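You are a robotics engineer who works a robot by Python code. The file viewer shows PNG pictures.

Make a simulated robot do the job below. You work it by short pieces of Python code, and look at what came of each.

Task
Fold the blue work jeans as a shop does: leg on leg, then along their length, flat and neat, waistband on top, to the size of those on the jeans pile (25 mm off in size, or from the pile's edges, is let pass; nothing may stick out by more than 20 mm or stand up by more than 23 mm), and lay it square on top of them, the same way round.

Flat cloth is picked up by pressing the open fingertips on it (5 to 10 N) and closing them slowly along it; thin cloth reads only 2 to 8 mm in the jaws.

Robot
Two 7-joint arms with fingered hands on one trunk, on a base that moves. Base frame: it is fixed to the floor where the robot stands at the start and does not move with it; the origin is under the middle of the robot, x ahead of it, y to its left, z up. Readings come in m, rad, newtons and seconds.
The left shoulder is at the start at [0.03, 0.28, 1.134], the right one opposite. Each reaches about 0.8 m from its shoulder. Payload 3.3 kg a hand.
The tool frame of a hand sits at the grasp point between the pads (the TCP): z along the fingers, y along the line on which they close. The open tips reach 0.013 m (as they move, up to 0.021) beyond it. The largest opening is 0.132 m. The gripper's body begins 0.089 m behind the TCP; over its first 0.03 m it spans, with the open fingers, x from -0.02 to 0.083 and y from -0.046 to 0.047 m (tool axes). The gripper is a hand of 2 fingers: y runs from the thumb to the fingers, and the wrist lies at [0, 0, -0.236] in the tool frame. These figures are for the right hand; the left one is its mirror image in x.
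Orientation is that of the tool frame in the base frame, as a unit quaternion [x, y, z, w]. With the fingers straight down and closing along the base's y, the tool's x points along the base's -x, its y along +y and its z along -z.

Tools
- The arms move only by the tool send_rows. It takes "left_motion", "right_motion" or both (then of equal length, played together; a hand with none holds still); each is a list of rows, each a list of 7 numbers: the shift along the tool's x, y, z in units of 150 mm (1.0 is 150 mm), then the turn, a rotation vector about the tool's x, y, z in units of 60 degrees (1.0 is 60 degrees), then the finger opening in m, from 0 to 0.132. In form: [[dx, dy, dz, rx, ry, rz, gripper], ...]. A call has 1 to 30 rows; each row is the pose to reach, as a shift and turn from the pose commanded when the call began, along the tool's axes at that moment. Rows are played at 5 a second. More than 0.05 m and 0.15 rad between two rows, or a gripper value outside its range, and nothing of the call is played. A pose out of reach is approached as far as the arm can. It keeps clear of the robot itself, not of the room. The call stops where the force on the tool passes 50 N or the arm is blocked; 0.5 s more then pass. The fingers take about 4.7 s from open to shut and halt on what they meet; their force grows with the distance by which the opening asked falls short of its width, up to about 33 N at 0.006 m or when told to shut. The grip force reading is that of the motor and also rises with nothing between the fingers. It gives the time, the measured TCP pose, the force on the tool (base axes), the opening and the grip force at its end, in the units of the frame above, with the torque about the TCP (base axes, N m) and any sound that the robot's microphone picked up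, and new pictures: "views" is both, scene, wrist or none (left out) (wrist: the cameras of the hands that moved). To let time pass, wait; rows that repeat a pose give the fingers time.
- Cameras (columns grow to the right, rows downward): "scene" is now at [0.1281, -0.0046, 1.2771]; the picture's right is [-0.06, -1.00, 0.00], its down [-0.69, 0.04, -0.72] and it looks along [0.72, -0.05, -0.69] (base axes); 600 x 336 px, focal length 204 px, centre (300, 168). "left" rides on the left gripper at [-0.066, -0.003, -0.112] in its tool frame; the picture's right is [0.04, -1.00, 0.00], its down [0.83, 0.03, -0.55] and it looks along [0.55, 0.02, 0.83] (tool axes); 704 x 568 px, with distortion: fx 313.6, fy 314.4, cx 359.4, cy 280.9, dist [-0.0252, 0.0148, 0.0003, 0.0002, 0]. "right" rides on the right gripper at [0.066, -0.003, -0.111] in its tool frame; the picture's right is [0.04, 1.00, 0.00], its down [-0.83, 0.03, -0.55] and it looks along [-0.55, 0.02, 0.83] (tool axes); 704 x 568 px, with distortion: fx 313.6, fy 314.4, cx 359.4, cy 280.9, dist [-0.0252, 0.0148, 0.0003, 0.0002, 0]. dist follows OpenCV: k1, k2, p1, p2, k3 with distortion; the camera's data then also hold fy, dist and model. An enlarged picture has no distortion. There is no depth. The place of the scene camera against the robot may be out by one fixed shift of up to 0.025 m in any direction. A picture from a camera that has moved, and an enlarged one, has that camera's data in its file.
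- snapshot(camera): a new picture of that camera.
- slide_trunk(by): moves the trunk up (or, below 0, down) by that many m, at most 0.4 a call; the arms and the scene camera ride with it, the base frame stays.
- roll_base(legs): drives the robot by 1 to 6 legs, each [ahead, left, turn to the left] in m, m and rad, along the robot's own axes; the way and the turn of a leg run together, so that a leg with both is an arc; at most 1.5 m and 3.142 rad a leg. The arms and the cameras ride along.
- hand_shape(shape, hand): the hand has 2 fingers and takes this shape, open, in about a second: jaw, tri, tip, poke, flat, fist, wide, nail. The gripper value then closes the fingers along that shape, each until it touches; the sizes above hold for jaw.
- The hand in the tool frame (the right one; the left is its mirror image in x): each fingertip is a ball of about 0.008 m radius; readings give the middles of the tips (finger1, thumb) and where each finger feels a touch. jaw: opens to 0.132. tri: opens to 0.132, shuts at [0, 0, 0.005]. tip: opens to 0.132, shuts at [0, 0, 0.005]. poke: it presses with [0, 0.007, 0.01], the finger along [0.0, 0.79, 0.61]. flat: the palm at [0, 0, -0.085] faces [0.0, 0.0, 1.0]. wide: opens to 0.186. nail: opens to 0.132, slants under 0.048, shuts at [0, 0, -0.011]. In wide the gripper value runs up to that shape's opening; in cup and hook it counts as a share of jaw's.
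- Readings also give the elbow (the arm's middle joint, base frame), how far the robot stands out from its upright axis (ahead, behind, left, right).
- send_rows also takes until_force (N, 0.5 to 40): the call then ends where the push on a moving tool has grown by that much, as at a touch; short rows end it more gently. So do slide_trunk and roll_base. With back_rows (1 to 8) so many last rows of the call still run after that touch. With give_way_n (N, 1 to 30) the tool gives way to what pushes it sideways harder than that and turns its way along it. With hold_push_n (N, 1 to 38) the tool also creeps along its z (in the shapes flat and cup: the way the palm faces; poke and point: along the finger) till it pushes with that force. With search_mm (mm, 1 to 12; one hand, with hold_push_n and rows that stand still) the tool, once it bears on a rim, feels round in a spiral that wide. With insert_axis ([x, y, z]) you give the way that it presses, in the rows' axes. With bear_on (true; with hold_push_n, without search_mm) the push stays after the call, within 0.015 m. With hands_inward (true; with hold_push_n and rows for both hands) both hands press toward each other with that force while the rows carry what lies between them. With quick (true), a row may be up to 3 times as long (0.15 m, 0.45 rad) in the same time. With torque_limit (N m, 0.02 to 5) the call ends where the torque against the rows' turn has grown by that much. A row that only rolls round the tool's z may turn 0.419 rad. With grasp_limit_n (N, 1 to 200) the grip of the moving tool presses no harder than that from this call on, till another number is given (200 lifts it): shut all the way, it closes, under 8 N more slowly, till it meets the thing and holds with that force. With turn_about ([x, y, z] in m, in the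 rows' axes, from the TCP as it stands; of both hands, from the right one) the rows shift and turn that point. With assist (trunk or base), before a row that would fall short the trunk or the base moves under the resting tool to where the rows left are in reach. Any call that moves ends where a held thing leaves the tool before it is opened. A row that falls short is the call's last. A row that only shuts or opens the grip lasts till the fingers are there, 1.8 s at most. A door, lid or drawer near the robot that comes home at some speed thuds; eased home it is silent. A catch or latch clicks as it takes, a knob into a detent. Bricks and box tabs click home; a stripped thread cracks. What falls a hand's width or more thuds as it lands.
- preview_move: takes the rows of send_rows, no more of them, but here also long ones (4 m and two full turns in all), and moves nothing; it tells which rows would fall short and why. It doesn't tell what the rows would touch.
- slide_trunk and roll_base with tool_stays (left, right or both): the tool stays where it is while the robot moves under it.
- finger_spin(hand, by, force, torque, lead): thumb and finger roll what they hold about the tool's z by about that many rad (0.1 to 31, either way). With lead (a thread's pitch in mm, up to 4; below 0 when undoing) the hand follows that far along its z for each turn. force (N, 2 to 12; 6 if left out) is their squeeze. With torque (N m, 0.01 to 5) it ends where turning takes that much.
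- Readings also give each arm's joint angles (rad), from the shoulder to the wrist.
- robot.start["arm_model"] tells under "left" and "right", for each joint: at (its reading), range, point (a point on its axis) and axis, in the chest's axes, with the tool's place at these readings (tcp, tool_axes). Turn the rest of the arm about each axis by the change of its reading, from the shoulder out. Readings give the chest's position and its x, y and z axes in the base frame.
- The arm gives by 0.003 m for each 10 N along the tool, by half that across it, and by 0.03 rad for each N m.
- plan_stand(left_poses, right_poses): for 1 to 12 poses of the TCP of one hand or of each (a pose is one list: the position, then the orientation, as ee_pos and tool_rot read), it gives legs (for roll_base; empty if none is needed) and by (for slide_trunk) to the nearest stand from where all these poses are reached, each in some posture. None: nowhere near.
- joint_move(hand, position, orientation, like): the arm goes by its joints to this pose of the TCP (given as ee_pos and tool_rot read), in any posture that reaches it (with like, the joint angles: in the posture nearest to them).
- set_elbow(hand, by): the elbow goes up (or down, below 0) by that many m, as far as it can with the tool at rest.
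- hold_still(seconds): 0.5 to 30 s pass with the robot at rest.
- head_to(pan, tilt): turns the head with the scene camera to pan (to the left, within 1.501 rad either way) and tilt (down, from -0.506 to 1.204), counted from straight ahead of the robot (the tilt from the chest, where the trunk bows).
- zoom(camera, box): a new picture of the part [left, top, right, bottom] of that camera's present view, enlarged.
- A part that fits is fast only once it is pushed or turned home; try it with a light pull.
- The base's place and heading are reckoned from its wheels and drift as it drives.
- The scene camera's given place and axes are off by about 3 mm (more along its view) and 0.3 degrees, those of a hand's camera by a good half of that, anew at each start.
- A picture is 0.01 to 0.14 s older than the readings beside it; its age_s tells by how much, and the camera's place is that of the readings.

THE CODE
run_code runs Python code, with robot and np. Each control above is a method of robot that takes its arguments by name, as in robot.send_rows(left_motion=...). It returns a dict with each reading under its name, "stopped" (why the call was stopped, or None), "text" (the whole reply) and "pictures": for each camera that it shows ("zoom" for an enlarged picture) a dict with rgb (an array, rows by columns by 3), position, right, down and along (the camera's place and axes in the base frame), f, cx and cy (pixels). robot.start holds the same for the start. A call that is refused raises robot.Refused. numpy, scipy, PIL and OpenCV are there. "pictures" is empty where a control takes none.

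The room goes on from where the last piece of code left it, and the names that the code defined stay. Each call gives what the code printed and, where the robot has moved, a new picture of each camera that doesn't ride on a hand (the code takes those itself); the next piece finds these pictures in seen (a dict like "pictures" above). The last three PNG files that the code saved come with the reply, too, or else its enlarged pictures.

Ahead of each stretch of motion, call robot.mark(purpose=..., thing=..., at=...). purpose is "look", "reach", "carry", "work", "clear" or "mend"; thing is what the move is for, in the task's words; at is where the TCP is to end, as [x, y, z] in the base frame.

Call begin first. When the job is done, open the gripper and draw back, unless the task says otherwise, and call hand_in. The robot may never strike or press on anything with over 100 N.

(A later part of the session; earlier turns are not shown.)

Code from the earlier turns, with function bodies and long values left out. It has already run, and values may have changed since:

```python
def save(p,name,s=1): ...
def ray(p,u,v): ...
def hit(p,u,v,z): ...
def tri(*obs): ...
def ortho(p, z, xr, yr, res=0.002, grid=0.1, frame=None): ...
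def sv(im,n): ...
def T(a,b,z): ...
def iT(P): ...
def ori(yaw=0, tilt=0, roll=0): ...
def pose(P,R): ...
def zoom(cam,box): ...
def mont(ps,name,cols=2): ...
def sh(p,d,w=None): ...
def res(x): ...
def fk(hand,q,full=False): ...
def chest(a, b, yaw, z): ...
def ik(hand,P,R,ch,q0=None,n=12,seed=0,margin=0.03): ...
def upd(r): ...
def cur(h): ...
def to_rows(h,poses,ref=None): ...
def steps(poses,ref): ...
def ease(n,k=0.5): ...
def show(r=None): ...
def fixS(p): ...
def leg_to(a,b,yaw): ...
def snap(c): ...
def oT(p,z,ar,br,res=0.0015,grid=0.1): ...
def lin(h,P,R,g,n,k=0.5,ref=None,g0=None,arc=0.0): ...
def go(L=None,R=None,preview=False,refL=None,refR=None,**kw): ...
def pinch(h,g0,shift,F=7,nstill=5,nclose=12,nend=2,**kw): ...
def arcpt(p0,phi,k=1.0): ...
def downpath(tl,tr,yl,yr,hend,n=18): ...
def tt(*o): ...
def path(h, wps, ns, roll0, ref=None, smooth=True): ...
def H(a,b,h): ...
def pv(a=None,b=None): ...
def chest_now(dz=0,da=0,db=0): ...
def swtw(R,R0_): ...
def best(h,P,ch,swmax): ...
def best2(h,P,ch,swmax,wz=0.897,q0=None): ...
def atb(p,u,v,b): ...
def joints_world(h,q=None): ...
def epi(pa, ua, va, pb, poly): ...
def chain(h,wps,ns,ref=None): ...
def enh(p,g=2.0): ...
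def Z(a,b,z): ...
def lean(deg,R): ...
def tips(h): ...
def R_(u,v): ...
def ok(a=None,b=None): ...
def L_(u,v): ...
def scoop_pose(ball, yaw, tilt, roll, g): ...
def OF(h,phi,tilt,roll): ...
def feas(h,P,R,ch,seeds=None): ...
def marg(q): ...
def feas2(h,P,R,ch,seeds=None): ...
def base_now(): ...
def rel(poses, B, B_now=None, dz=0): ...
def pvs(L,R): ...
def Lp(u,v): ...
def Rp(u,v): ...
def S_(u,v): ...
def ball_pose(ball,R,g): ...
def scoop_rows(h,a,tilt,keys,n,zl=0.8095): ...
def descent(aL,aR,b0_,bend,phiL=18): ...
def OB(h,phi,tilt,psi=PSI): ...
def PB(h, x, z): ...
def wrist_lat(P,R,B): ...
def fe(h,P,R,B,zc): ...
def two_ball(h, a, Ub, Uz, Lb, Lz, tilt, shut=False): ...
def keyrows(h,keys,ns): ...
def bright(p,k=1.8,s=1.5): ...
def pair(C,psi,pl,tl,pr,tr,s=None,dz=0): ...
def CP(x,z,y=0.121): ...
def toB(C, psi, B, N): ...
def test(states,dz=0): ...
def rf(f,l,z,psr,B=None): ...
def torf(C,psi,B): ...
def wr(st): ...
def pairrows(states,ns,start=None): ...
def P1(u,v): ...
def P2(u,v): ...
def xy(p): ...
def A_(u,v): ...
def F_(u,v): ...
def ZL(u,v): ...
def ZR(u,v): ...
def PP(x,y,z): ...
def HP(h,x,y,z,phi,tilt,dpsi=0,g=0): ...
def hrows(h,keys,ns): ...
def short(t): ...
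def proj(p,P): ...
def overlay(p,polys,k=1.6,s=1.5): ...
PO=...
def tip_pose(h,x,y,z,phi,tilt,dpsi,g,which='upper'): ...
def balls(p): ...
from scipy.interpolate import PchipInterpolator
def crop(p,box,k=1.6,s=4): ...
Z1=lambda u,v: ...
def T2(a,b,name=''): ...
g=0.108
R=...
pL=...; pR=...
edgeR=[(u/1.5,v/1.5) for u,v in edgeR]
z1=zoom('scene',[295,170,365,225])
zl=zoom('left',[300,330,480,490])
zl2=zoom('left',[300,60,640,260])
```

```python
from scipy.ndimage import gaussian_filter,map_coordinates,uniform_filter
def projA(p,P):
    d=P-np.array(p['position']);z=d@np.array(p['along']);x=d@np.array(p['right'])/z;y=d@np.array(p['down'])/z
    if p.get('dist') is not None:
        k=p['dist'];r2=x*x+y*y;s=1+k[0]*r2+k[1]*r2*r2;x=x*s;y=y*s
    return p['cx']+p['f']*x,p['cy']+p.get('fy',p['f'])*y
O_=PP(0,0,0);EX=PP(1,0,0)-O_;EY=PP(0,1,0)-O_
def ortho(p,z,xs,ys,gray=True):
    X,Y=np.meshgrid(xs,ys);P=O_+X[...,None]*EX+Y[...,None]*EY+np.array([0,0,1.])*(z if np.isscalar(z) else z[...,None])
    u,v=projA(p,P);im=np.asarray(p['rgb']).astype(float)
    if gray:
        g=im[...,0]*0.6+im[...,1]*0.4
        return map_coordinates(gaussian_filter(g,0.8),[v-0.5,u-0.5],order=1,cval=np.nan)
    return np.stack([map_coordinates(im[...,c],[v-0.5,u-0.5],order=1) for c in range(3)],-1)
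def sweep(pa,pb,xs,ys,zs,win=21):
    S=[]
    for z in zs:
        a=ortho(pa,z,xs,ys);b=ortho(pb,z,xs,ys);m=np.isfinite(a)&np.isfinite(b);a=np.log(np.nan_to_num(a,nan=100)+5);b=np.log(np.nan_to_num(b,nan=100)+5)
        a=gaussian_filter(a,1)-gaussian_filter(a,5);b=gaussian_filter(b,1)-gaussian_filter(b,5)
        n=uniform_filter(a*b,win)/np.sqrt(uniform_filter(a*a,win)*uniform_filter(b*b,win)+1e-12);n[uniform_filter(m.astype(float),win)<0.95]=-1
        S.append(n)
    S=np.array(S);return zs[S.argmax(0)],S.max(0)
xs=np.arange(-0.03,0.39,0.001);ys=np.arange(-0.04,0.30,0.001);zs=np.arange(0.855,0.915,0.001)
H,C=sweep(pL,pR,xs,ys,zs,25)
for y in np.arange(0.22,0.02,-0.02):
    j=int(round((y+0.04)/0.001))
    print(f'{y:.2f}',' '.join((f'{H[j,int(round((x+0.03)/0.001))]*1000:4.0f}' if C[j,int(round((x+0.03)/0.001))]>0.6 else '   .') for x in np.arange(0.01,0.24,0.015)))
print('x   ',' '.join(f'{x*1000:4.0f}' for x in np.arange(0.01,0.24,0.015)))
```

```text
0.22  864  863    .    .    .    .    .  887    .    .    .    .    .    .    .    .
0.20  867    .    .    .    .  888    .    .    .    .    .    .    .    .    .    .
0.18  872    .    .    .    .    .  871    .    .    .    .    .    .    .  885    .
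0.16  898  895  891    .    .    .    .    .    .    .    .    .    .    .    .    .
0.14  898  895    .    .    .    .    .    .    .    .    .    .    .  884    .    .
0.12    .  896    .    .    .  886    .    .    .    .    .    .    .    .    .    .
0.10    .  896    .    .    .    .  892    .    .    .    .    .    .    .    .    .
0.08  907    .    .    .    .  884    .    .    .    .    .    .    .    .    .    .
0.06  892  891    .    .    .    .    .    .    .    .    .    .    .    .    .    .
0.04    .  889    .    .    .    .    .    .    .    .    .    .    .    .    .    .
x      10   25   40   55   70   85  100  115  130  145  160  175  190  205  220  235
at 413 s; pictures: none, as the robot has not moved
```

```python
print([xy(t) for t in tips('left')],[xy(t) for t in tips('right')])
def tip_rows(h,keys,ns,which='upper'):
    K=np.array(keys,float);t=np.r_[0,np.cumsum(ns)].astype(float);n=int(t[-1]);f=PchipInterpolator(t,K)
    return [tip_pose(h,*k,which) for k in f(np.minimum(ease(n,0.5)*n,n))]
tL=[(0.029,0.182,0.934,38,-15.5,-4,0.075),(0.023,0.174,0.915,22,-18,-3,0.075),(0.023,0.174,0.870,20,-18,-3,0.075)]
tR=[(0.076,0.0775,0.93,7,-30,-4,0.106),(0.028,0.085,0.912,7,-30,-3,0.106),(0.026,0.085,0.868,7,-30,-3,0.106)]
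L=tip_rows('left',tL,[5,7]);R=tip_rows('right',tR,[5,7])
L+=[L[-1]]*3;R+=[R[-1]]*3
print(balls(L[-1]),balls(R[-1]),steps(L,cur('left')),steps(R,cur('right')))
if ok(L,R):
    robot.mark(purpose='work',thing='waistband of the blue work jeans (press flat)',at=[float(v) for v in L[-1][0]])
    r=go(L=L,R=R,views='none')
    pL=snap('left');pR=snap('right')
    sv(bright(pL,1.5,1.5),'l.png');sv(bright(pR,1.3,1.5),'r.png')
    print([xy(t) for t in tips('left')],[xy(t) for t in tips('right')])
```

```text
[array([-0.0419,  0.1873,  0.8782]), array([0.0298, 0.1816, 0.934 ])] [array([-0.0462,  0.0869,  0.9129]), array([0.0764, 0.0786, 0.9256])]
[array([-0.0624,  0.1785,  0.8389]), array([0.023, 0.174, 0.87 ])] [array([-0.0949,  0.0913,  0.8531]), array([0.026, 0.085, 0.868])] (np.float64(0.00733553376056053), 0.06875633426156562) (np.float64(0.012460691222261825), 0.0187788079132839)
left T [ 0.7455 -0.4857  0.8658] F [-5.4  2.5 17.6] gap 0.0775 gf 0.1 q [1.478, 0.005, -2.1, 0.831, -0.719, -0.058, -1.497] elb [ 0.558 -0.227  1.218]
right T [ 0.6569 -0.4864  0.8723] F [ 1.   1.9 19. ] gap 0.1065 gf 0.1 q [0.972, -0.251, -1.037, 0.836, -0.665, -0.991, -0.518] elb [ 0.306 -0.594  1.116]
t 417.2 base T [ 0.1675 -0.311 ] yaw -27.46 chest [0.2222, -0.275, 1.2622] stopped None
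[array([-0.0592,  0.1773,  0.8442]), array([0.0265, 0.172 , 0.8791])] [array([-0.0953,  0.0924,  0.8588]), array([0.0264, 0.0853, 0.8788])]
at 418 s; pictures: scene, l.png, r.png
```

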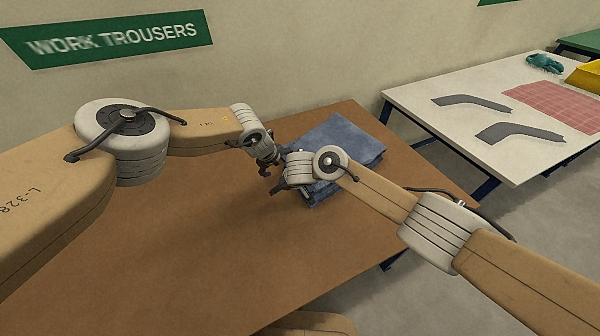

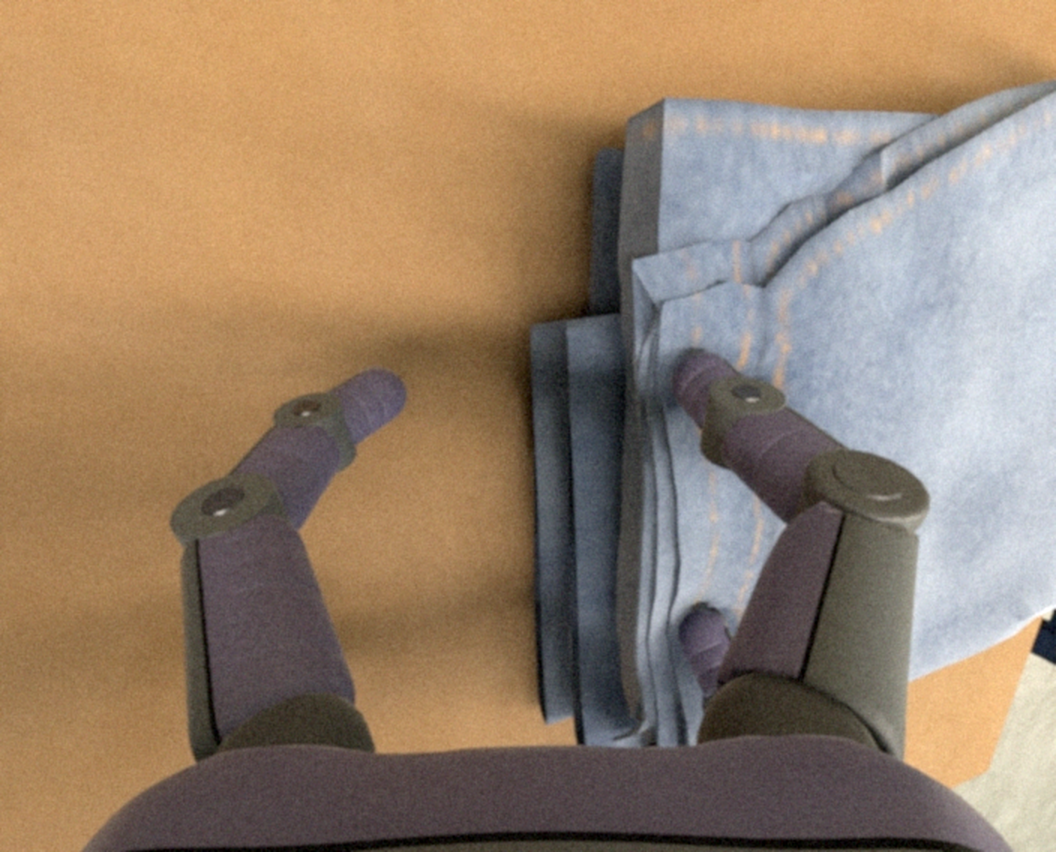

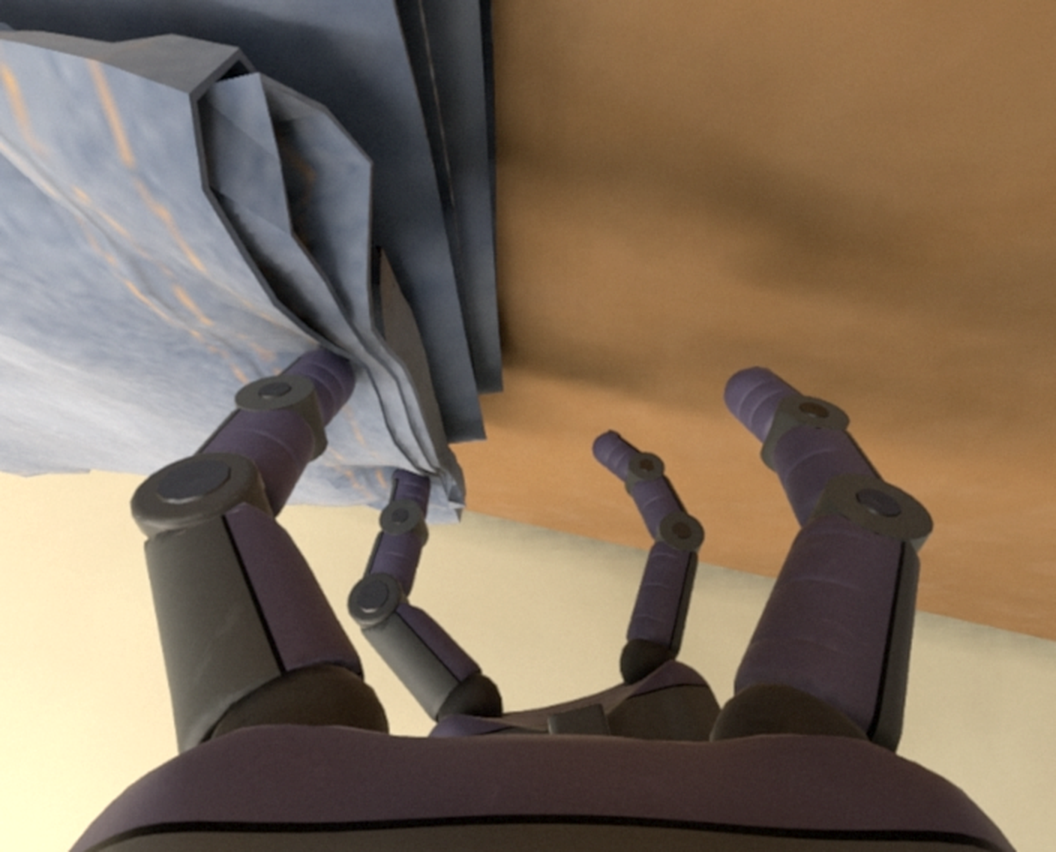

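```python
tL2=[(0.025,0.173,0.876,20,-18,-3,0.075),(0.025,0.173,0.905,20,-18,-3,0.075),(0.015,0.176,0.945,30,-16,-3,0.075)]
tR2=[(0.026,0.085,0.875,7,-30,-3,0.106),(0.026,0.085,0.905,7,-30,-3,0.106),(0.035,0.070,0.94,7,-30,-3,0.106)]
L=tip_rows('left',tL2,[4,4]);R=tip_rows('right',tR2,[4,4])
print(steps(L,cur('left')),steps(R,cur('right')))
if ok(L,R):
    robot.mark(purpose='clear',thing='folded blue work jeans',at=[float(v) for v in L[-1][0]])
    r=go(L=L,R=R,views='none')
    pL=snap('left');pR=snap('right')
    sv(bright(pL,1.5,1.5),'l.png');sv(bright(pR,1.3,1.5),'r.png')
    zF=zoom('scene',[270,80,450,230]);sv(bright(zF,1.6,2),'z.png')
    print([xy(t) for t in tips('left')],[xy(t) for t in tips('right')])
```

```text
(np.float64(0.010372145716761406), 0.05715077791584366) (np.float64(0.011315830917186907), 0.03674105283981306)
left T [ 0.7491 -0.4772  0.9183] F [ 0.  -0.1 -0.4] gap 0.0752 gf 0.0 q [1.607, 0.211, -2.028, 1.166, -0.705, -0.131, -1.429] elb [ 0.586 -0.175  1.257]
right T [ 0.6445 -0.5023  0.9269] F [0.5 0.7 0.5] gap 0.104 gf 0.0 q [0.997, -0.206, -0.789, 1.018, -1.063, -1.134, -0.312] elb [ 0.309 -0.613  1.124]
t 420.9 base T [ 0.1675 -0.311 ] yaw -27.46 chest [0.2279, -0.2764, 1.2616] stopped None
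[array([-0.0645,  0.1817,  0.8928]), array([0.0166, 0.1781, 0.9357])] [array([-0.0829,  0.0769,  0.9173]), array([0.0382, 0.0708, 0.9283])]
at 421 s; pictures: scene, l.png, r.png, z.png
```

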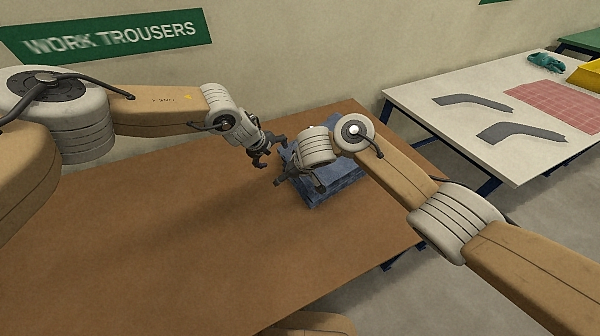

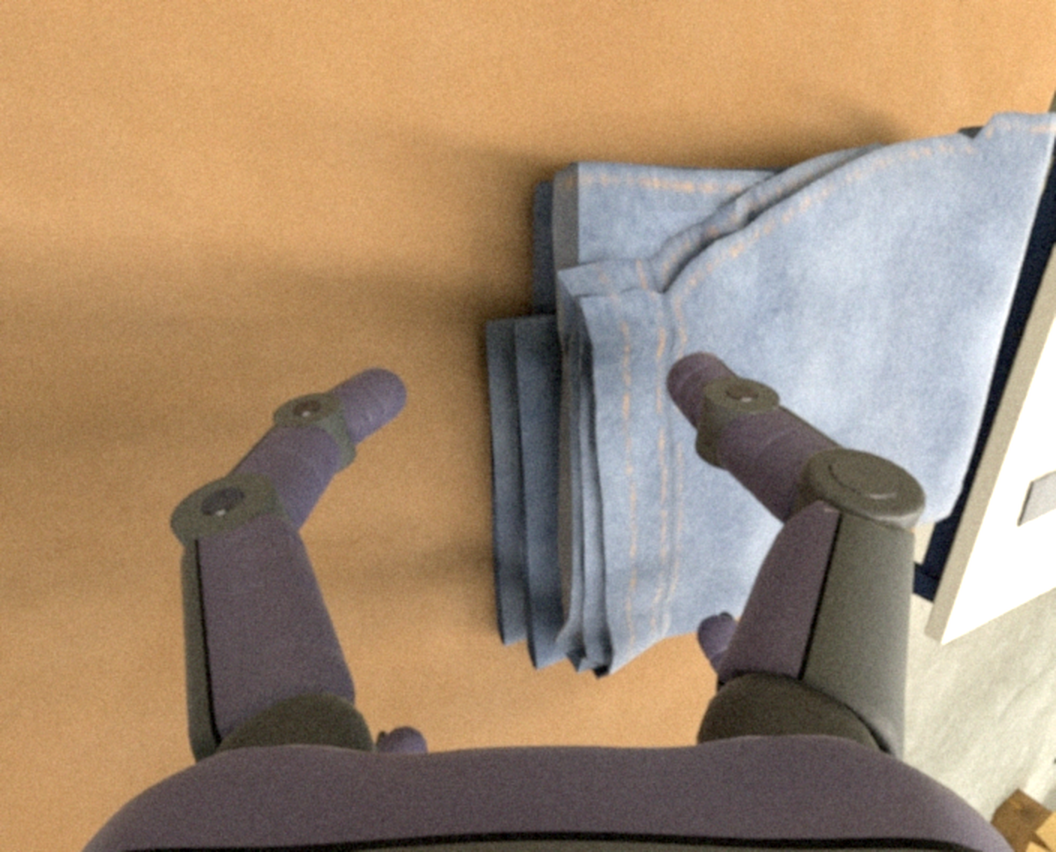

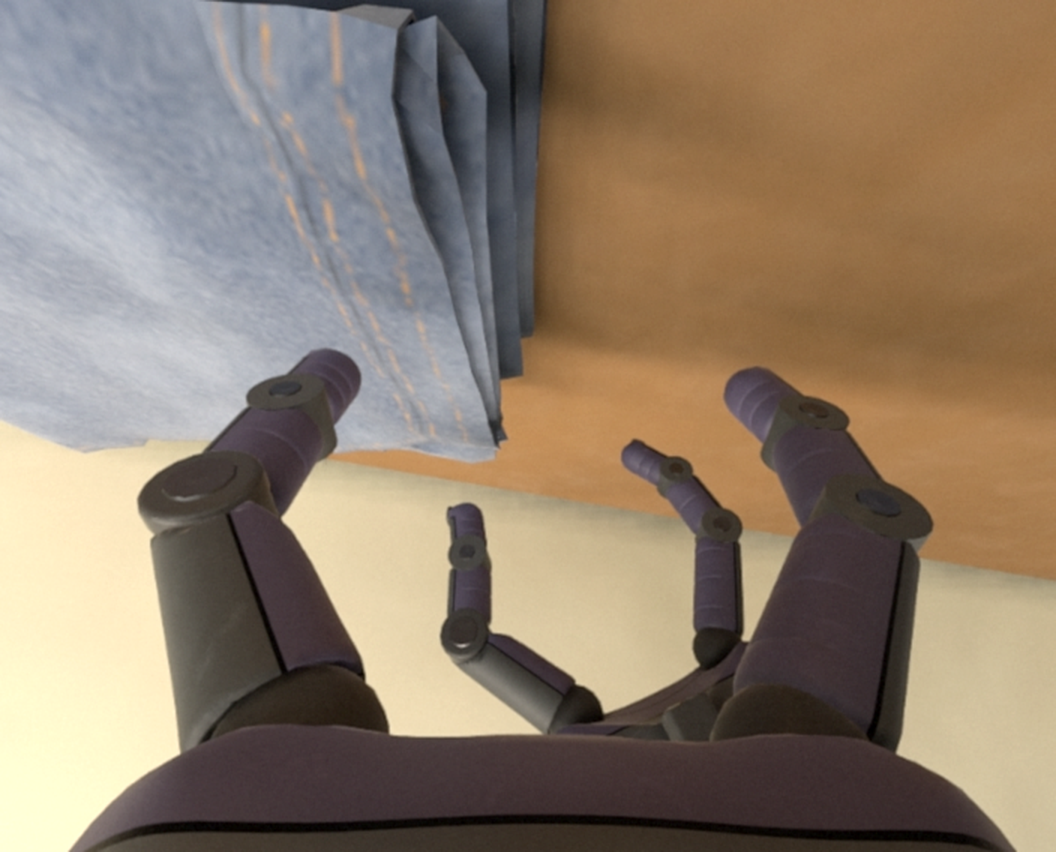

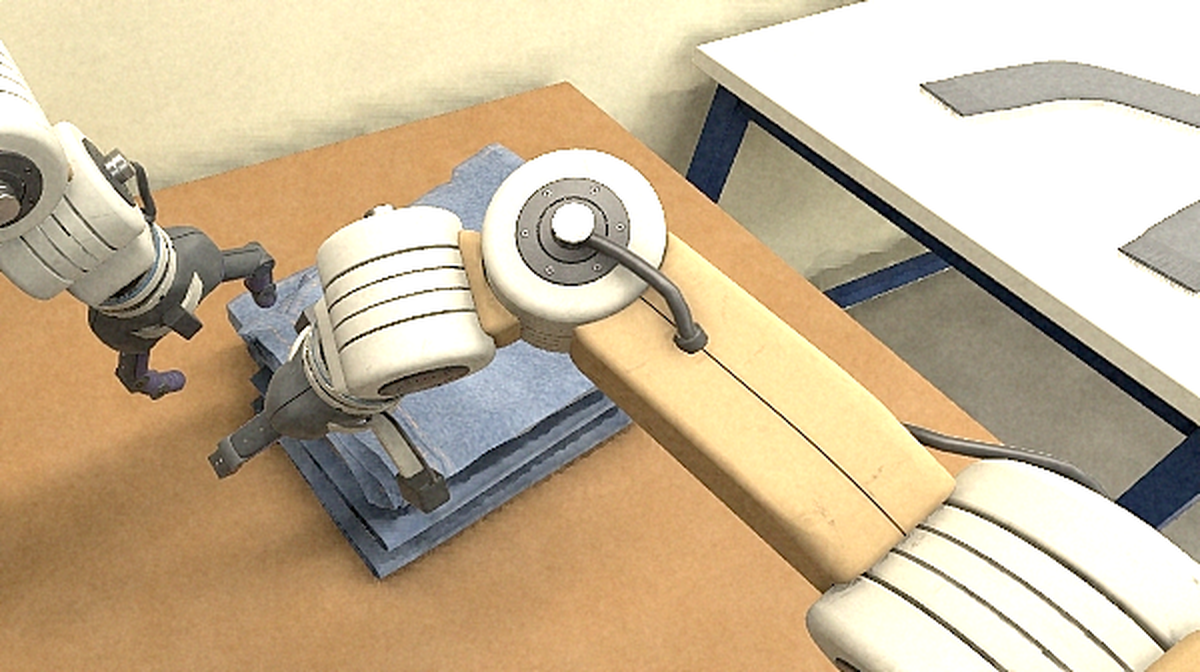

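```python
T2(Lp(579,298),Rp(495,459),'top far wb');T2(Lp(557,271),Rp(508,438),'low far wb')
T2(Lp(610,670),Rp(398,28),'fly top');T2(Lp(598,675),Rp(412,10),'fly');T2(Lp(579,672),Rp(436,16),'fly2');T2(Lp(557,660),Rp(486,90),'fly low')
edgeR=[(398,28),(393,98),(415,200),(440,275),(465,370),(490,425),(495,459)]
edgeR=[(u/1.5,v/1.5) for u,v in edgeR]
for uv in[(587,320),(593,345),(594,400),(597,450),(601,510),(605,570),(607,620)]:
    b=epi(pL,uv[0]/1.5,uv[1]/1.5,pR,edgeR);print(uv,xy(b[0]),round(b[1],4))
H,C=sweep(pL,pR,xs,ys,zs,25)
def hmap(H,C,x1=0.24,thr=0.55):
    for y in np.arange(0.24,0.0,-0.02):
        j=int(round((y+0.04)/0.001))
        print(f'{y:.2f}',' '.join((f'{H[j,int(round((x+0.03)/0.001))]*1000:4.0f}' if C[j,int(round((x+0.03)/0.001))]>thr else '   .') for x in np.arange(0.01,x1,0.015)))
    print('x   ',' '.join(f'{x*1000:4.0f}' for x in np.arange(0.01,x1,0.015)))
hmap(H,C)
```

```text
top far wb [0.0054 0.2018 0.8929] 0.0017
low far wb [0.0035 0.2104 0.8769] 0.001
fly top [0.0184 0.013  0.8713] 0.0053
fly [0.0139 0.0102 0.8689] 0.0041
fly2 [0.0078 0.0122 0.8645] 0.0019
fly low [-0.0032  0.0269  0.8648] 0.0008
(587, 320) [0.0071 0.1935 0.891 ] 0.0
(593, 345) [0.0047 0.1869 0.897 ] 0.0
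(594, 400) [0.0038 0.1677 0.899 ] 0.0
(597, 450) [0.0023 0.1506 0.902 ] 0.0
(601, 510) [0.0128 0.1168 0.887 ] 0.0
(605, 570) [0.0105 0.0907 0.891 ] 0.0
(607, 620) [0.0096 0.0664 0.893 ] 0.0
0.24    .    .    .    .    .    .    .    .    .    .    .    .    .  855  865  895
0.22    .    .    .    .    .    .    .    .    .    .    .    .    .    .  885  885
0.20    .  883    .  888  887    .    .    .    .    .    .    .    .  884  885  885
0.18    .  887  903    .    .    .    .    .    .    .    .    .  885  885  885  885
0.16  901  888    .    .    .    .    .    .    .    .    .    .  885  885    .    .
0.14  906  889    .    .    .    .    .    .    .    .  883    .  884  884    .    .
0.12  908  890    .    .    .    .    .    .    .    .    .    .    .    .    .    .
0.10  898  890    .    .    .    .    .    .    .    .    .    .    .    .    .    .
0.08  896    .    .    .    .    .    .  896    .    .    .    .    .    .    .    .
0.06    .    .    .    .    .    .    .    .    .    .    .    .    .    .    .    .
0.04    .  892    .    .    .    .    .  878    .    .    .    .    .    .    .    .
0.02    .  890    .    .    .    .    .    .    .    .    .    .    .    .    .    .
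x      10   25   40   55   70   85  100  115  130  145  160  175  190  205  220  235
at 421 s; pictures: none, as the robot has not moved
```

```python
cL=xy(iT(cur('left')[0]));cR=xy(iT(cur('right')[0]));print(cL,cR)
kL7=[(cL[0],cL[1],cL[2],30,-16,-3,0.075),(-0.06,0.165,0.98,31,-17,-2,0.1),(-0.13,0.10,1.03,32,-20,0,0.132)]
kR7=[(cR[0],cR[1],cR[2],7,-30,-3,0.104),(0.10,0.0,0.985,4,-24,-2,0.12),(0.335,-0.10,0.99,-3,-14,0,0.132)]
L=hrows('left',kL7,[7,8]);R=hrows('right',kR7,[7,8])
print(steps(L,cur('left')),steps(R,cur('right')),pvs(L,R))
```

```text
[-0.0264  0.179   0.9183] [-0.0227  0.0716  0.9269]
(np.float64(0.015883135569774474), 0.038811699206201006) (np.float64(0.03706645865477111), 0.031172275566676476) right hand would fall short: row 15 (row 15: joint 3 at its end (1 is at the shoulder); short by 0.021 m and 0.017 rad; another posture of the arm reaches the last pose; with assist the robot looks for a place from which the rows are in reach)
at 421 s; pictures: scene
```

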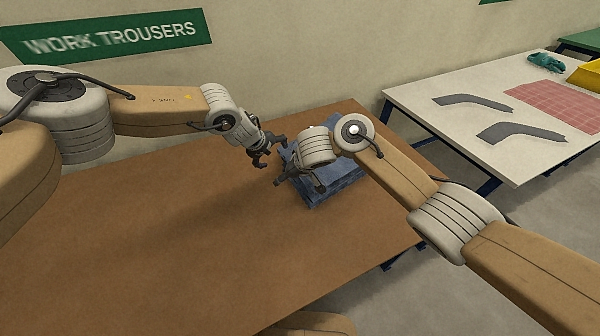

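```python
best=None
for kk in [(0.335,-0.10,0.99,8,-16,0,0.132),(0.34,-0.11,0.985,12,-18,0,0.132),(0.32,-0.11,0.985,6,-18,0,0.132),(0.34,-0.12,0.98,16,-20,0,0.132)]:
    kR7=[(cR[0],cR[1],cR[2],7,-30,-3,0.104),(0.10,0.0,0.985,7,-25,-2,0.12),kk]
    R=hrows('right',kR7,[7,8]);t=pvs(L,R);print(kk,short(t))
    if 'every row' in t: best=kk;break
if best and ok(L,R):
    robot.mark(purpose='clear',thing='folded blue work jeans',at=[float(v) for v in R[-1][0]])
    pL0,pR0=pL,pR
    r=go(L=L,R=R,views='none')
    pL=snap('left');pR=snap('right')
    sv(overlay(pL,PO,1.4),'l.png');sv(overlay(pR,PO,1.3),'r.png')
    zF=zoom('scene',[270,95,420,220]);sv(bright(zF,1.7,2),'z.png')
```

```text
(0.335, -0.1, 0.99, 8, -16, 0, 0.132) every row is in reach
left T [ 0.6498 -0.3922  1.03  ] F [ 0.3 -0.1 -0.4] gap 0.1318 gf 0.0 q [1.925, 0.497, -1.92, 2.105, -1.075, -0.461, -0.817] elb [ 0.593 -0.089  1.344]
right T [ 0.5494 -0.8902  0.9899] F [0.  1.1 0.5] gap 0.13 gf 0.1 q [1.674, 0.295, -1.845, 0.445, -1.22, 0.278, -0.471] elb [ 0.282 -0.754  1.281]
t 425.6 base T [ 0.1675 -0.311 ] yaw -27.46 chest [0.2274, -0.2777, 1.2616] stopped None
at 426 s; pictures: scene, l.png, r.png, z.png
```

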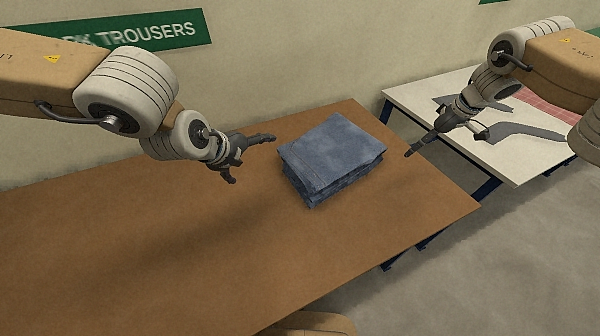

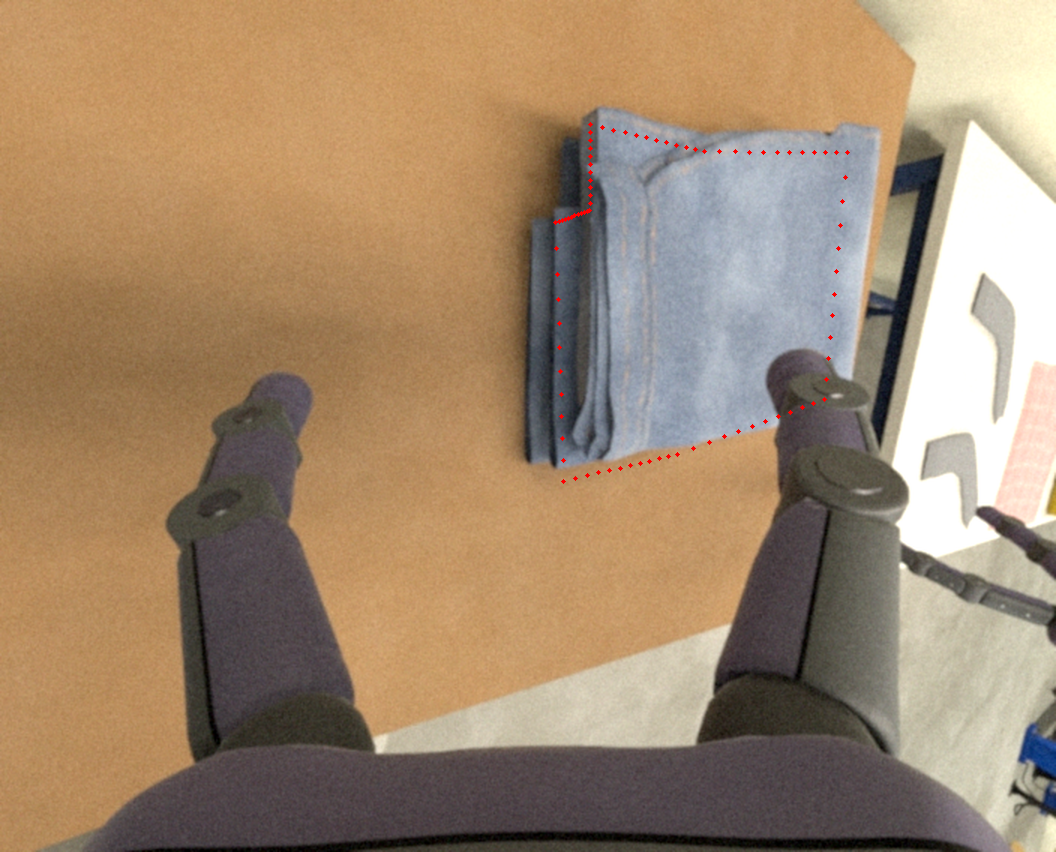

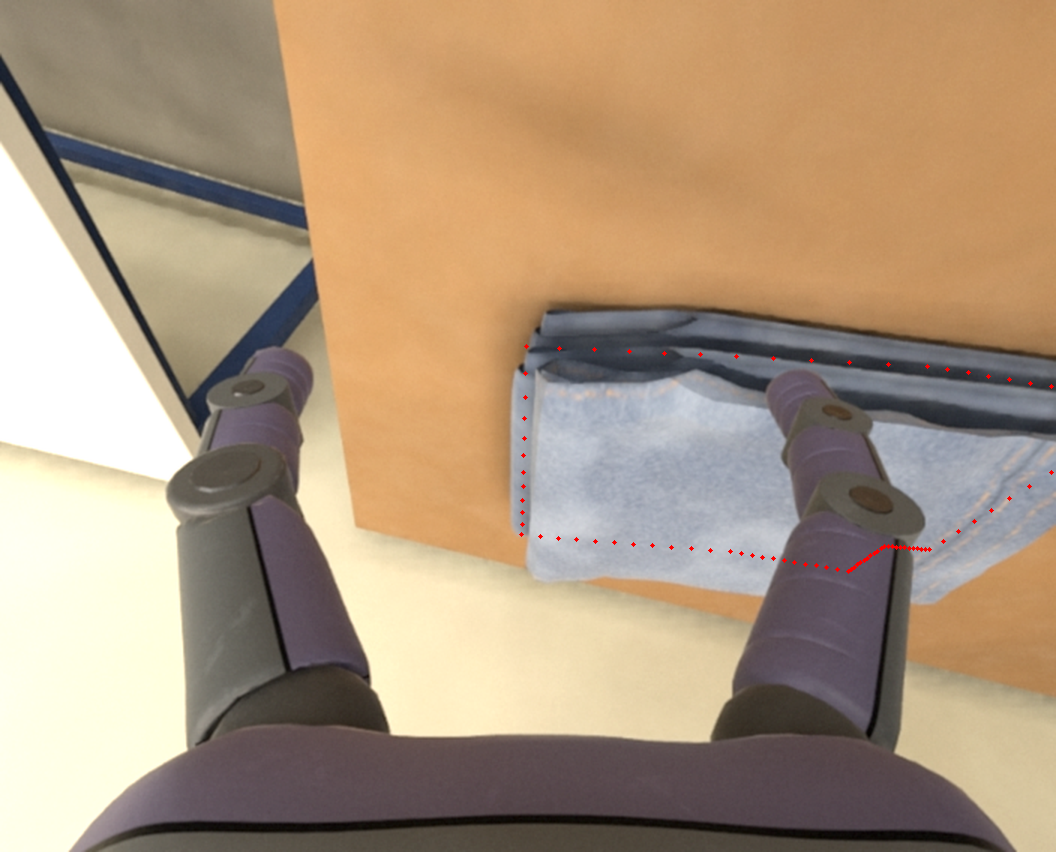

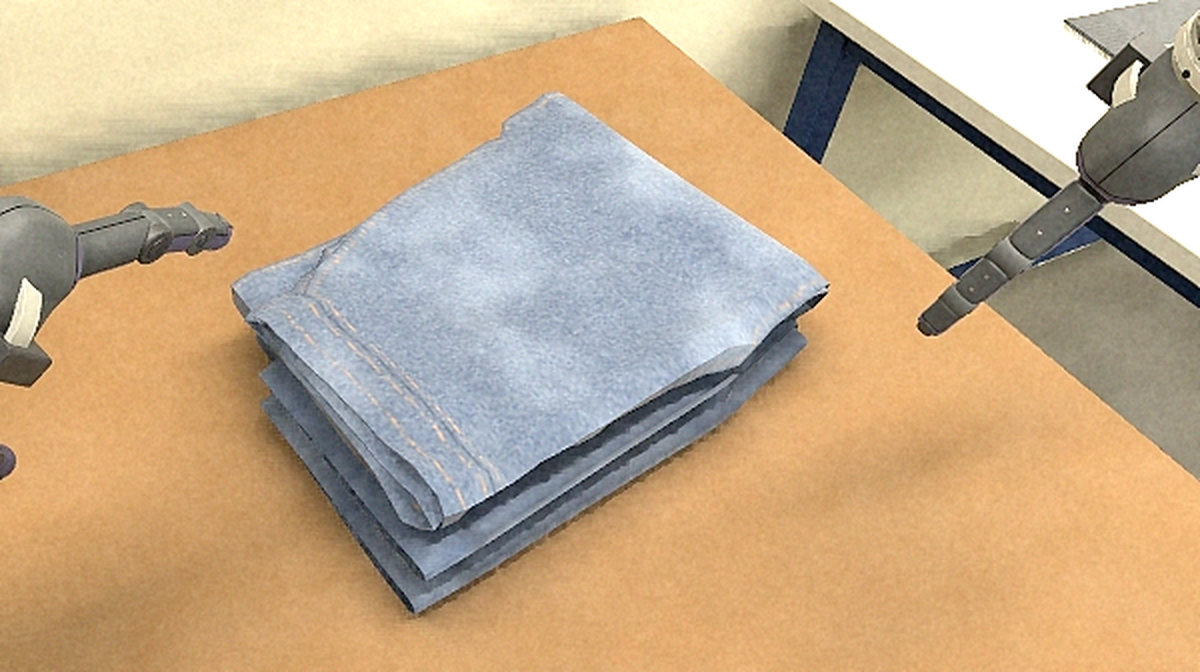

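```python
zr=zoom('right',[325,185,545,400]);print(np.shape(zr['rgb']))
sv(bright(zr,1.5,1.6),'r.png')
zr2=zoom('right',[520,200,704,410]);sv(bright(zr2,1.5,1.6),'r2.png')
zl=zoom('left',[335,50,615,330]);sv(bright(zl,1.4,1.6),'l.png')
print(xy(iT(np.array(pR['position']))),xy(iT(np.array(pL['position']))))
```

```text
(570, 704, 3)
[ 0.3278 -0.1933  1.0778] [-0.1942  0.1224  1.1389]
at 426 s; pictures: r.png, r2.png, l.png
```

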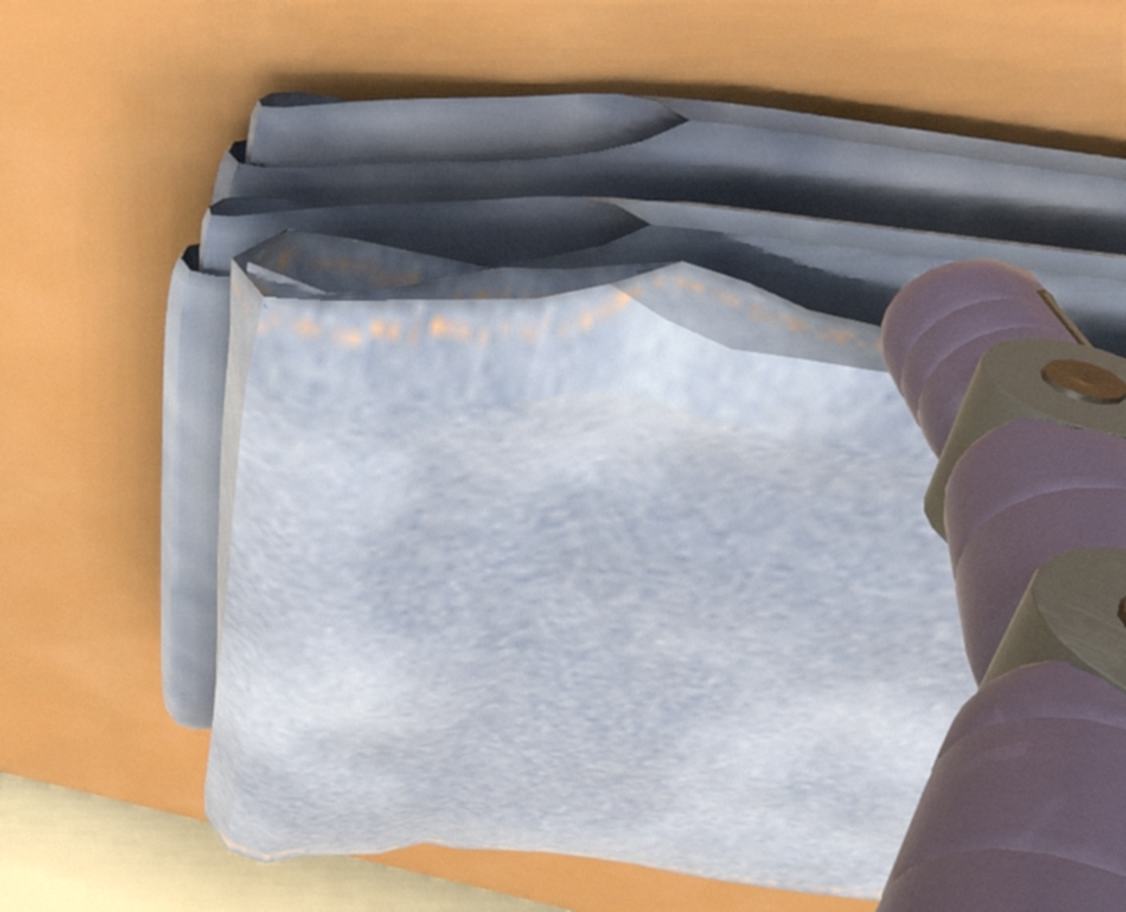

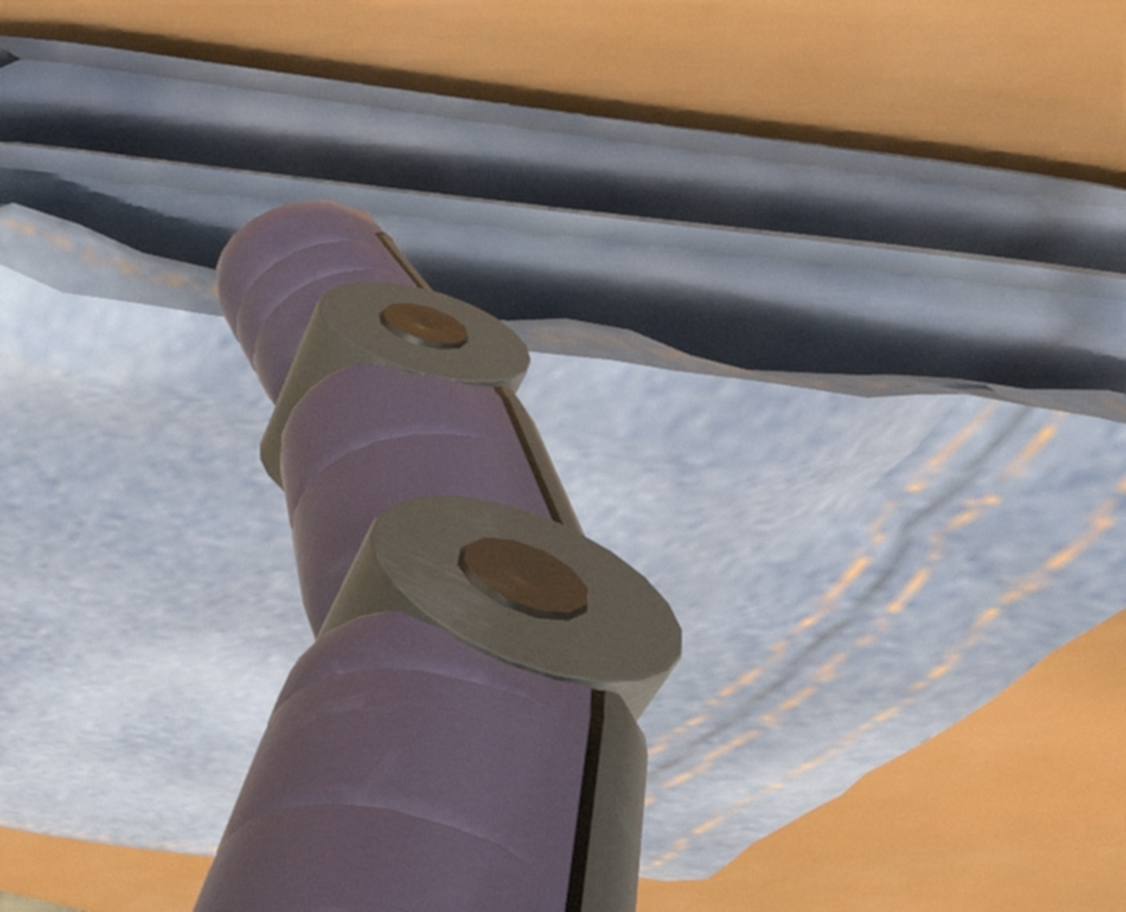

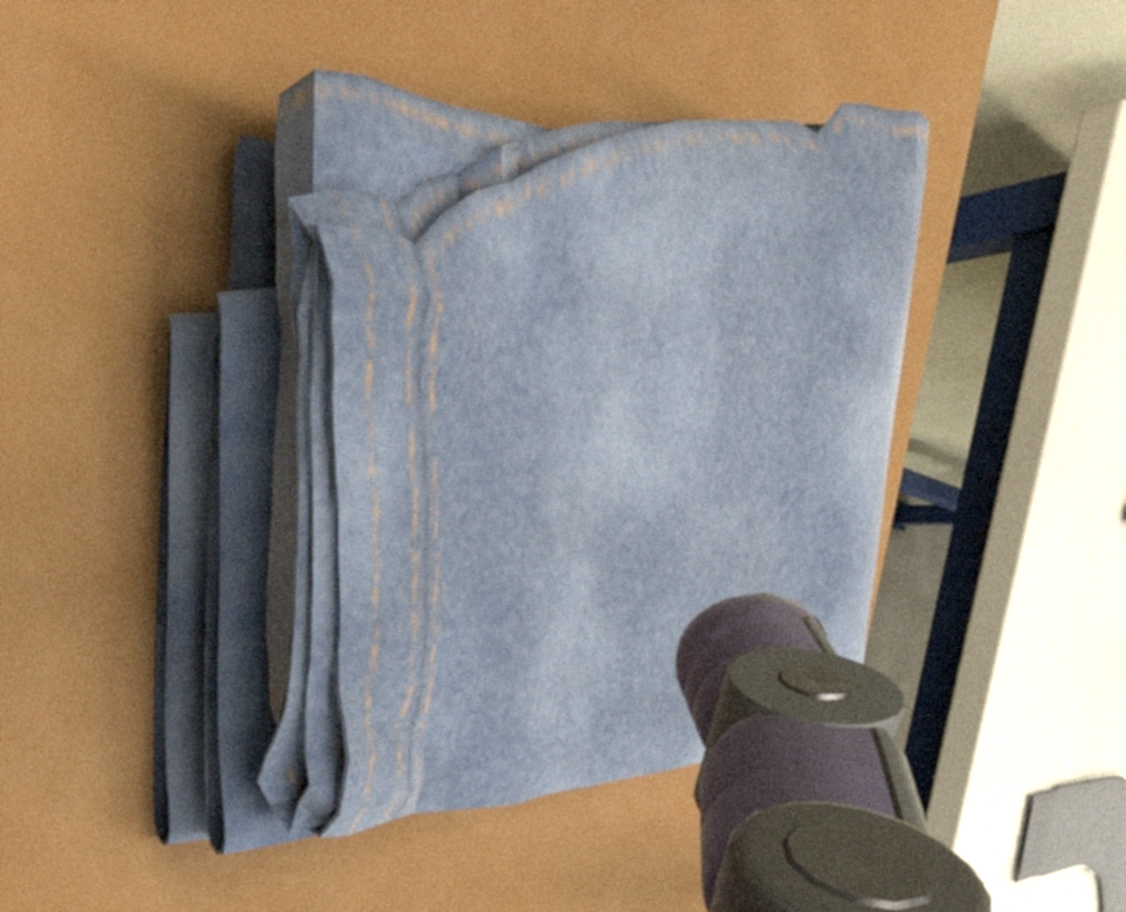

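```python
ZR=lambda u,v:(zr,u/1.6,v/1.6);ZL=lambda u,v:(zl,u/1.6,v/1.6);ZR2=lambda u,v:(zr2,u/1.6,v/1.6)
R0=lambda u,v:(pR0,u/1.5,v/1.5);L0=lambda u,v:(pL0,u/1.5,v/1.5)
Hh=lambda o,z:xy(iT(hit(*o,z)))
print('pile top right apex',Hh(ZR(170,290),0.84),Hh(ZR(163,500),0.84),Hh(ZR(163,690),0.84),' near corner',Hh(ZR(208,207),0.838),'bottom',Hh(ZR(214,195),0.815),Hh(ZR(259,100),0.812))
print('mine right apex',Hh(ZR(231,262),0.873),Hh(ZR(220,550),0.873),Hh(ZR(207,790),0.873))
print('pile left top',Hh(R0(508,20),0.83),Hh(R0(515,200),0.83),Hh(R0(522,375),0.83),'bottom',Hh(R0(545,20),0.806),Hh(R0(534,335),0.806))
T2(ZL(218,294),R0(522,375),'pile top far wb');T2(ZL(170,314),R0(534,335),'pile bottom far wb')
T2(ZL(222,853),L0(536,668),'pile top near wb');T2(ZL(222,853),F_(427,581),'pile top near wb (scene)');T2(ZL(166,843),F_(417,613),'pile bottom near wb (scene)')
T2(ZL(257,782),R0(486,90),'mine fly low');T2(ZL(289,198),R0(508,438),'mine far low');T2(ZL(317,226),R0(495,459),'mine far top');T2(ZL(321,836),R0(412,10),'mine fly');T2(ZL(291,832),R0(436,16),'mine fly2')
T2(ZL(317,226),ZR2(712,878),'far top again')
T2(ZL(315,70),L0(577,163),'fold2 far');T2(ZL(315,70),F_(247,272),'fold2 far (scene)')
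T2(ZL(925,115),ZR(228,848),'fold1 far');T2(ZL(843,103),F_(505,120),'notch')
T2(ZR(231,262),F_(830,287),'fold1 near apex');T2(ZR(265,296),F_(822,288),'fold1 near top');T2(ZR(682,262),F_(735,372),'crotch')
T2(ZR(645,225),F_(738,377),'pile crotch top');T2(ZR(688,120),F_(733,405),'pile crotch bottom')
print('pile top near edge',[Hh(o,0.835) for o in (ZR(210,205),ZR(600,197),ZR(1120,254),ZR2(700,228),ZR2(1120,270))])
print('mine near edge',[Hh(o,0.868) for o in (ZR(288,230),ZR(682,262),ZR2(570,320),ZR2(750,370),ZR2(1100,392))])
print('pile far right',Hh(ZR(185,727),0.845),'mine far',Hh(ZR(262,860),0.883),Hh(ZR(430,845),0.883),Hh(ZR(850,893),0.883))
```

```text
pile top right apex [0.3721 0.0463 0.84  ] [0.3745 0.1378 0.84  ] [0.3754 0.2598 0.84  ]  near corner [0.3631 0.0186 0.838 ] bottom [0.3649 0.0346 0.815 ] [0.3549 0.0051 0.812 ]
mine right apex [0.3527 0.0022 0.873 ] [0.3522 0.1115 0.873 ] [0.3529 0.2681 0.873 ]
pile left top [-0.0047  0.0261  0.83  ] [-0.003   0.0854  0.83  ] [6.000e-04 2.136e-01 8.300e-01] bottom [-0.0127  0.0356  0.806 ] [-0.0046  0.2028  0.806 ]
pile top far wb [-0.0024  0.1889  0.846 ] 0.0004
pile bottom far wb [-0.0055  0.1871  0.819 ] 0.0013
pile top near wb [-0.0035 -0.0021  0.8378] 0.0005
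pile top near wb (scene) [ 0.0022 -0.0078  0.8234] 0.0024
pile bottom near wb (scene) [-0.0056 -0.0095  0.7945] 0.0018
mine fly low [-0.0026  0.0296  0.8596] 0.0002
mine far low [0.003  0.2093 0.8773] 0.0006
mine far top [0.0045 0.1989 0.8932] 0.0026
mine fly [0.0111 0.0092 0.873 ] 0.0031
mine fly2 [0.0058 0.0112 0.8666] 0.0006
far top again [7.000e-04 1.967e-01 8.912e-01] 0.0022
fold2 far [0.0167 0.2458 0.8742] 0.0002
fold2 far (scene) [0.0409 0.26   0.8478] 0.0029
fold1 far [0.3415 0.2739 0.8889] 0.002
notch [0.2993 0.2751 0.8717] 0.0027
fold1 near apex [ 0.3506 -0.0062  0.8758] 0.0044
fold1 near top [ 0.342  -0.0044  0.8804] 0.006
crotch [ 0.2561 -0.0092  0.8567] 0.0076
pile crotch top [ 0.2634 -0.0089  0.8462] 0.0074
pile crotch bottom [ 0.2569 -0.0181  0.825 ] 0.004
pile top near edge [array([0.363 , 0.0205, 0.835 ]), array([0.2729, 0.0033, 0.835 ]), array([0.1587, 0.0011, 0.835 ]), array([0.1083, 0.0018, 0.835 ]), array([ 2.56e-02, -8.00e-04,  8.35e-01])]
mine near edge [array([ 0.3414, -0.0044,  0.868 ]), array([ 0.2602, -0.0094,  0.868 ]), array([0.1455, 0.0026, 0.868 ]), array([0.1058, 0.0099, 0.868 ]), array([0.0441, 0.0035, 0.868 ])]
pile far right [0.366  0.2773 0.845 ] mine far [0.3295 0.3001 0.883 ] [0.2712 0.2622 0.883 ] [0.1306 0.2473 0.883 ]
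at 426 s; pictures: none, as the robot has not moved
```

```python
print([xy(t) for t in tips('left')],[xy(t) for t in tips('right')])
def upper_now(h):
    t=[xy(q) for q in tips(h)];return t[int(np.argmax([q[0] for q in t]))]
uL=upper_now('left');uR=upper_now('right')
for tl,tr,yr in[(-28,-36,0.122),(-32,-40,0.122),(-25,-33,0.12)]:
    tL=[(*uL,32,-20,0,0.132),(0.03,0.215,0.935,24,tl,0,0.085),(0.047,0.233,0.895,22,tl,0,0.075),(0.047,0.233,0.872,22,tl,0,0.075)]
    tR=[(*uR,8,-16,0,0.132),(0.16,0.08,0.955,7,tr+3,0,0.132),(0.108,yr,0.905,7,tr,0,0.132),(0.108,yr,0.880,7,tr,0,0.132)]
    L=tip_rows('left',tL,[11,4,4]);R=tip_rows('right',tR,[11,4,4])
    Rd=tip_rows('right',[tR[-1],(0.078,yr,0.880,7,tr,0,0.132)],[4])
    print(tl,tr,steps(L,cur('left')),steps(R,cur('right')),short(pvs(L+[L[-1]]*4,R+Rd)))
print(balls(L[-1]),balls(R[-1]))
```

```text
[array([-0.1907,  0.101 ,  0.9865]), array([-0.0626,  0.1   ,  1.0667])] [array([ 0.2651, -0.0982,  0.9754]), array([ 0.4134, -0.0985,  0.9958])]
-28 -36 (np.float64(0.020835228534902227), 0.022622186346123438) (np.float64(0.03326851693759224), 0.032159865477869004) left row 15, 16, 17, 18, 19, 20, 21, 22, 23 joint 3 at its end (1 is at the shoulder) 0.008
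-32 -40 (np.float64(0.020833723750873362), 0.030060408027409388) (np.float64(0.03325633062635933), 0.04038939894244441) every row is in reach
-25 -33 (np.float64(0.02083838887064641), 0.018131758479708927) (np.float64(0.033272923599755394), 0.02607316815552292) left row 14, 15, 16, 17, 18, 19, 20, 21, 22, 23 joint 3 at its end (1 is at the shoulder) 0.004 | right row 22, 23 the arm would meet the robot's body 0.005
[array([-0.0374,  0.233 ,  0.8379]), array([0.047, 0.233, 0.872])] [array([-0.0389,  0.12  ,  0.862 ]), array([0.108, 0.12 , 0.88 ])]
at 426 s; pictures: scene
```

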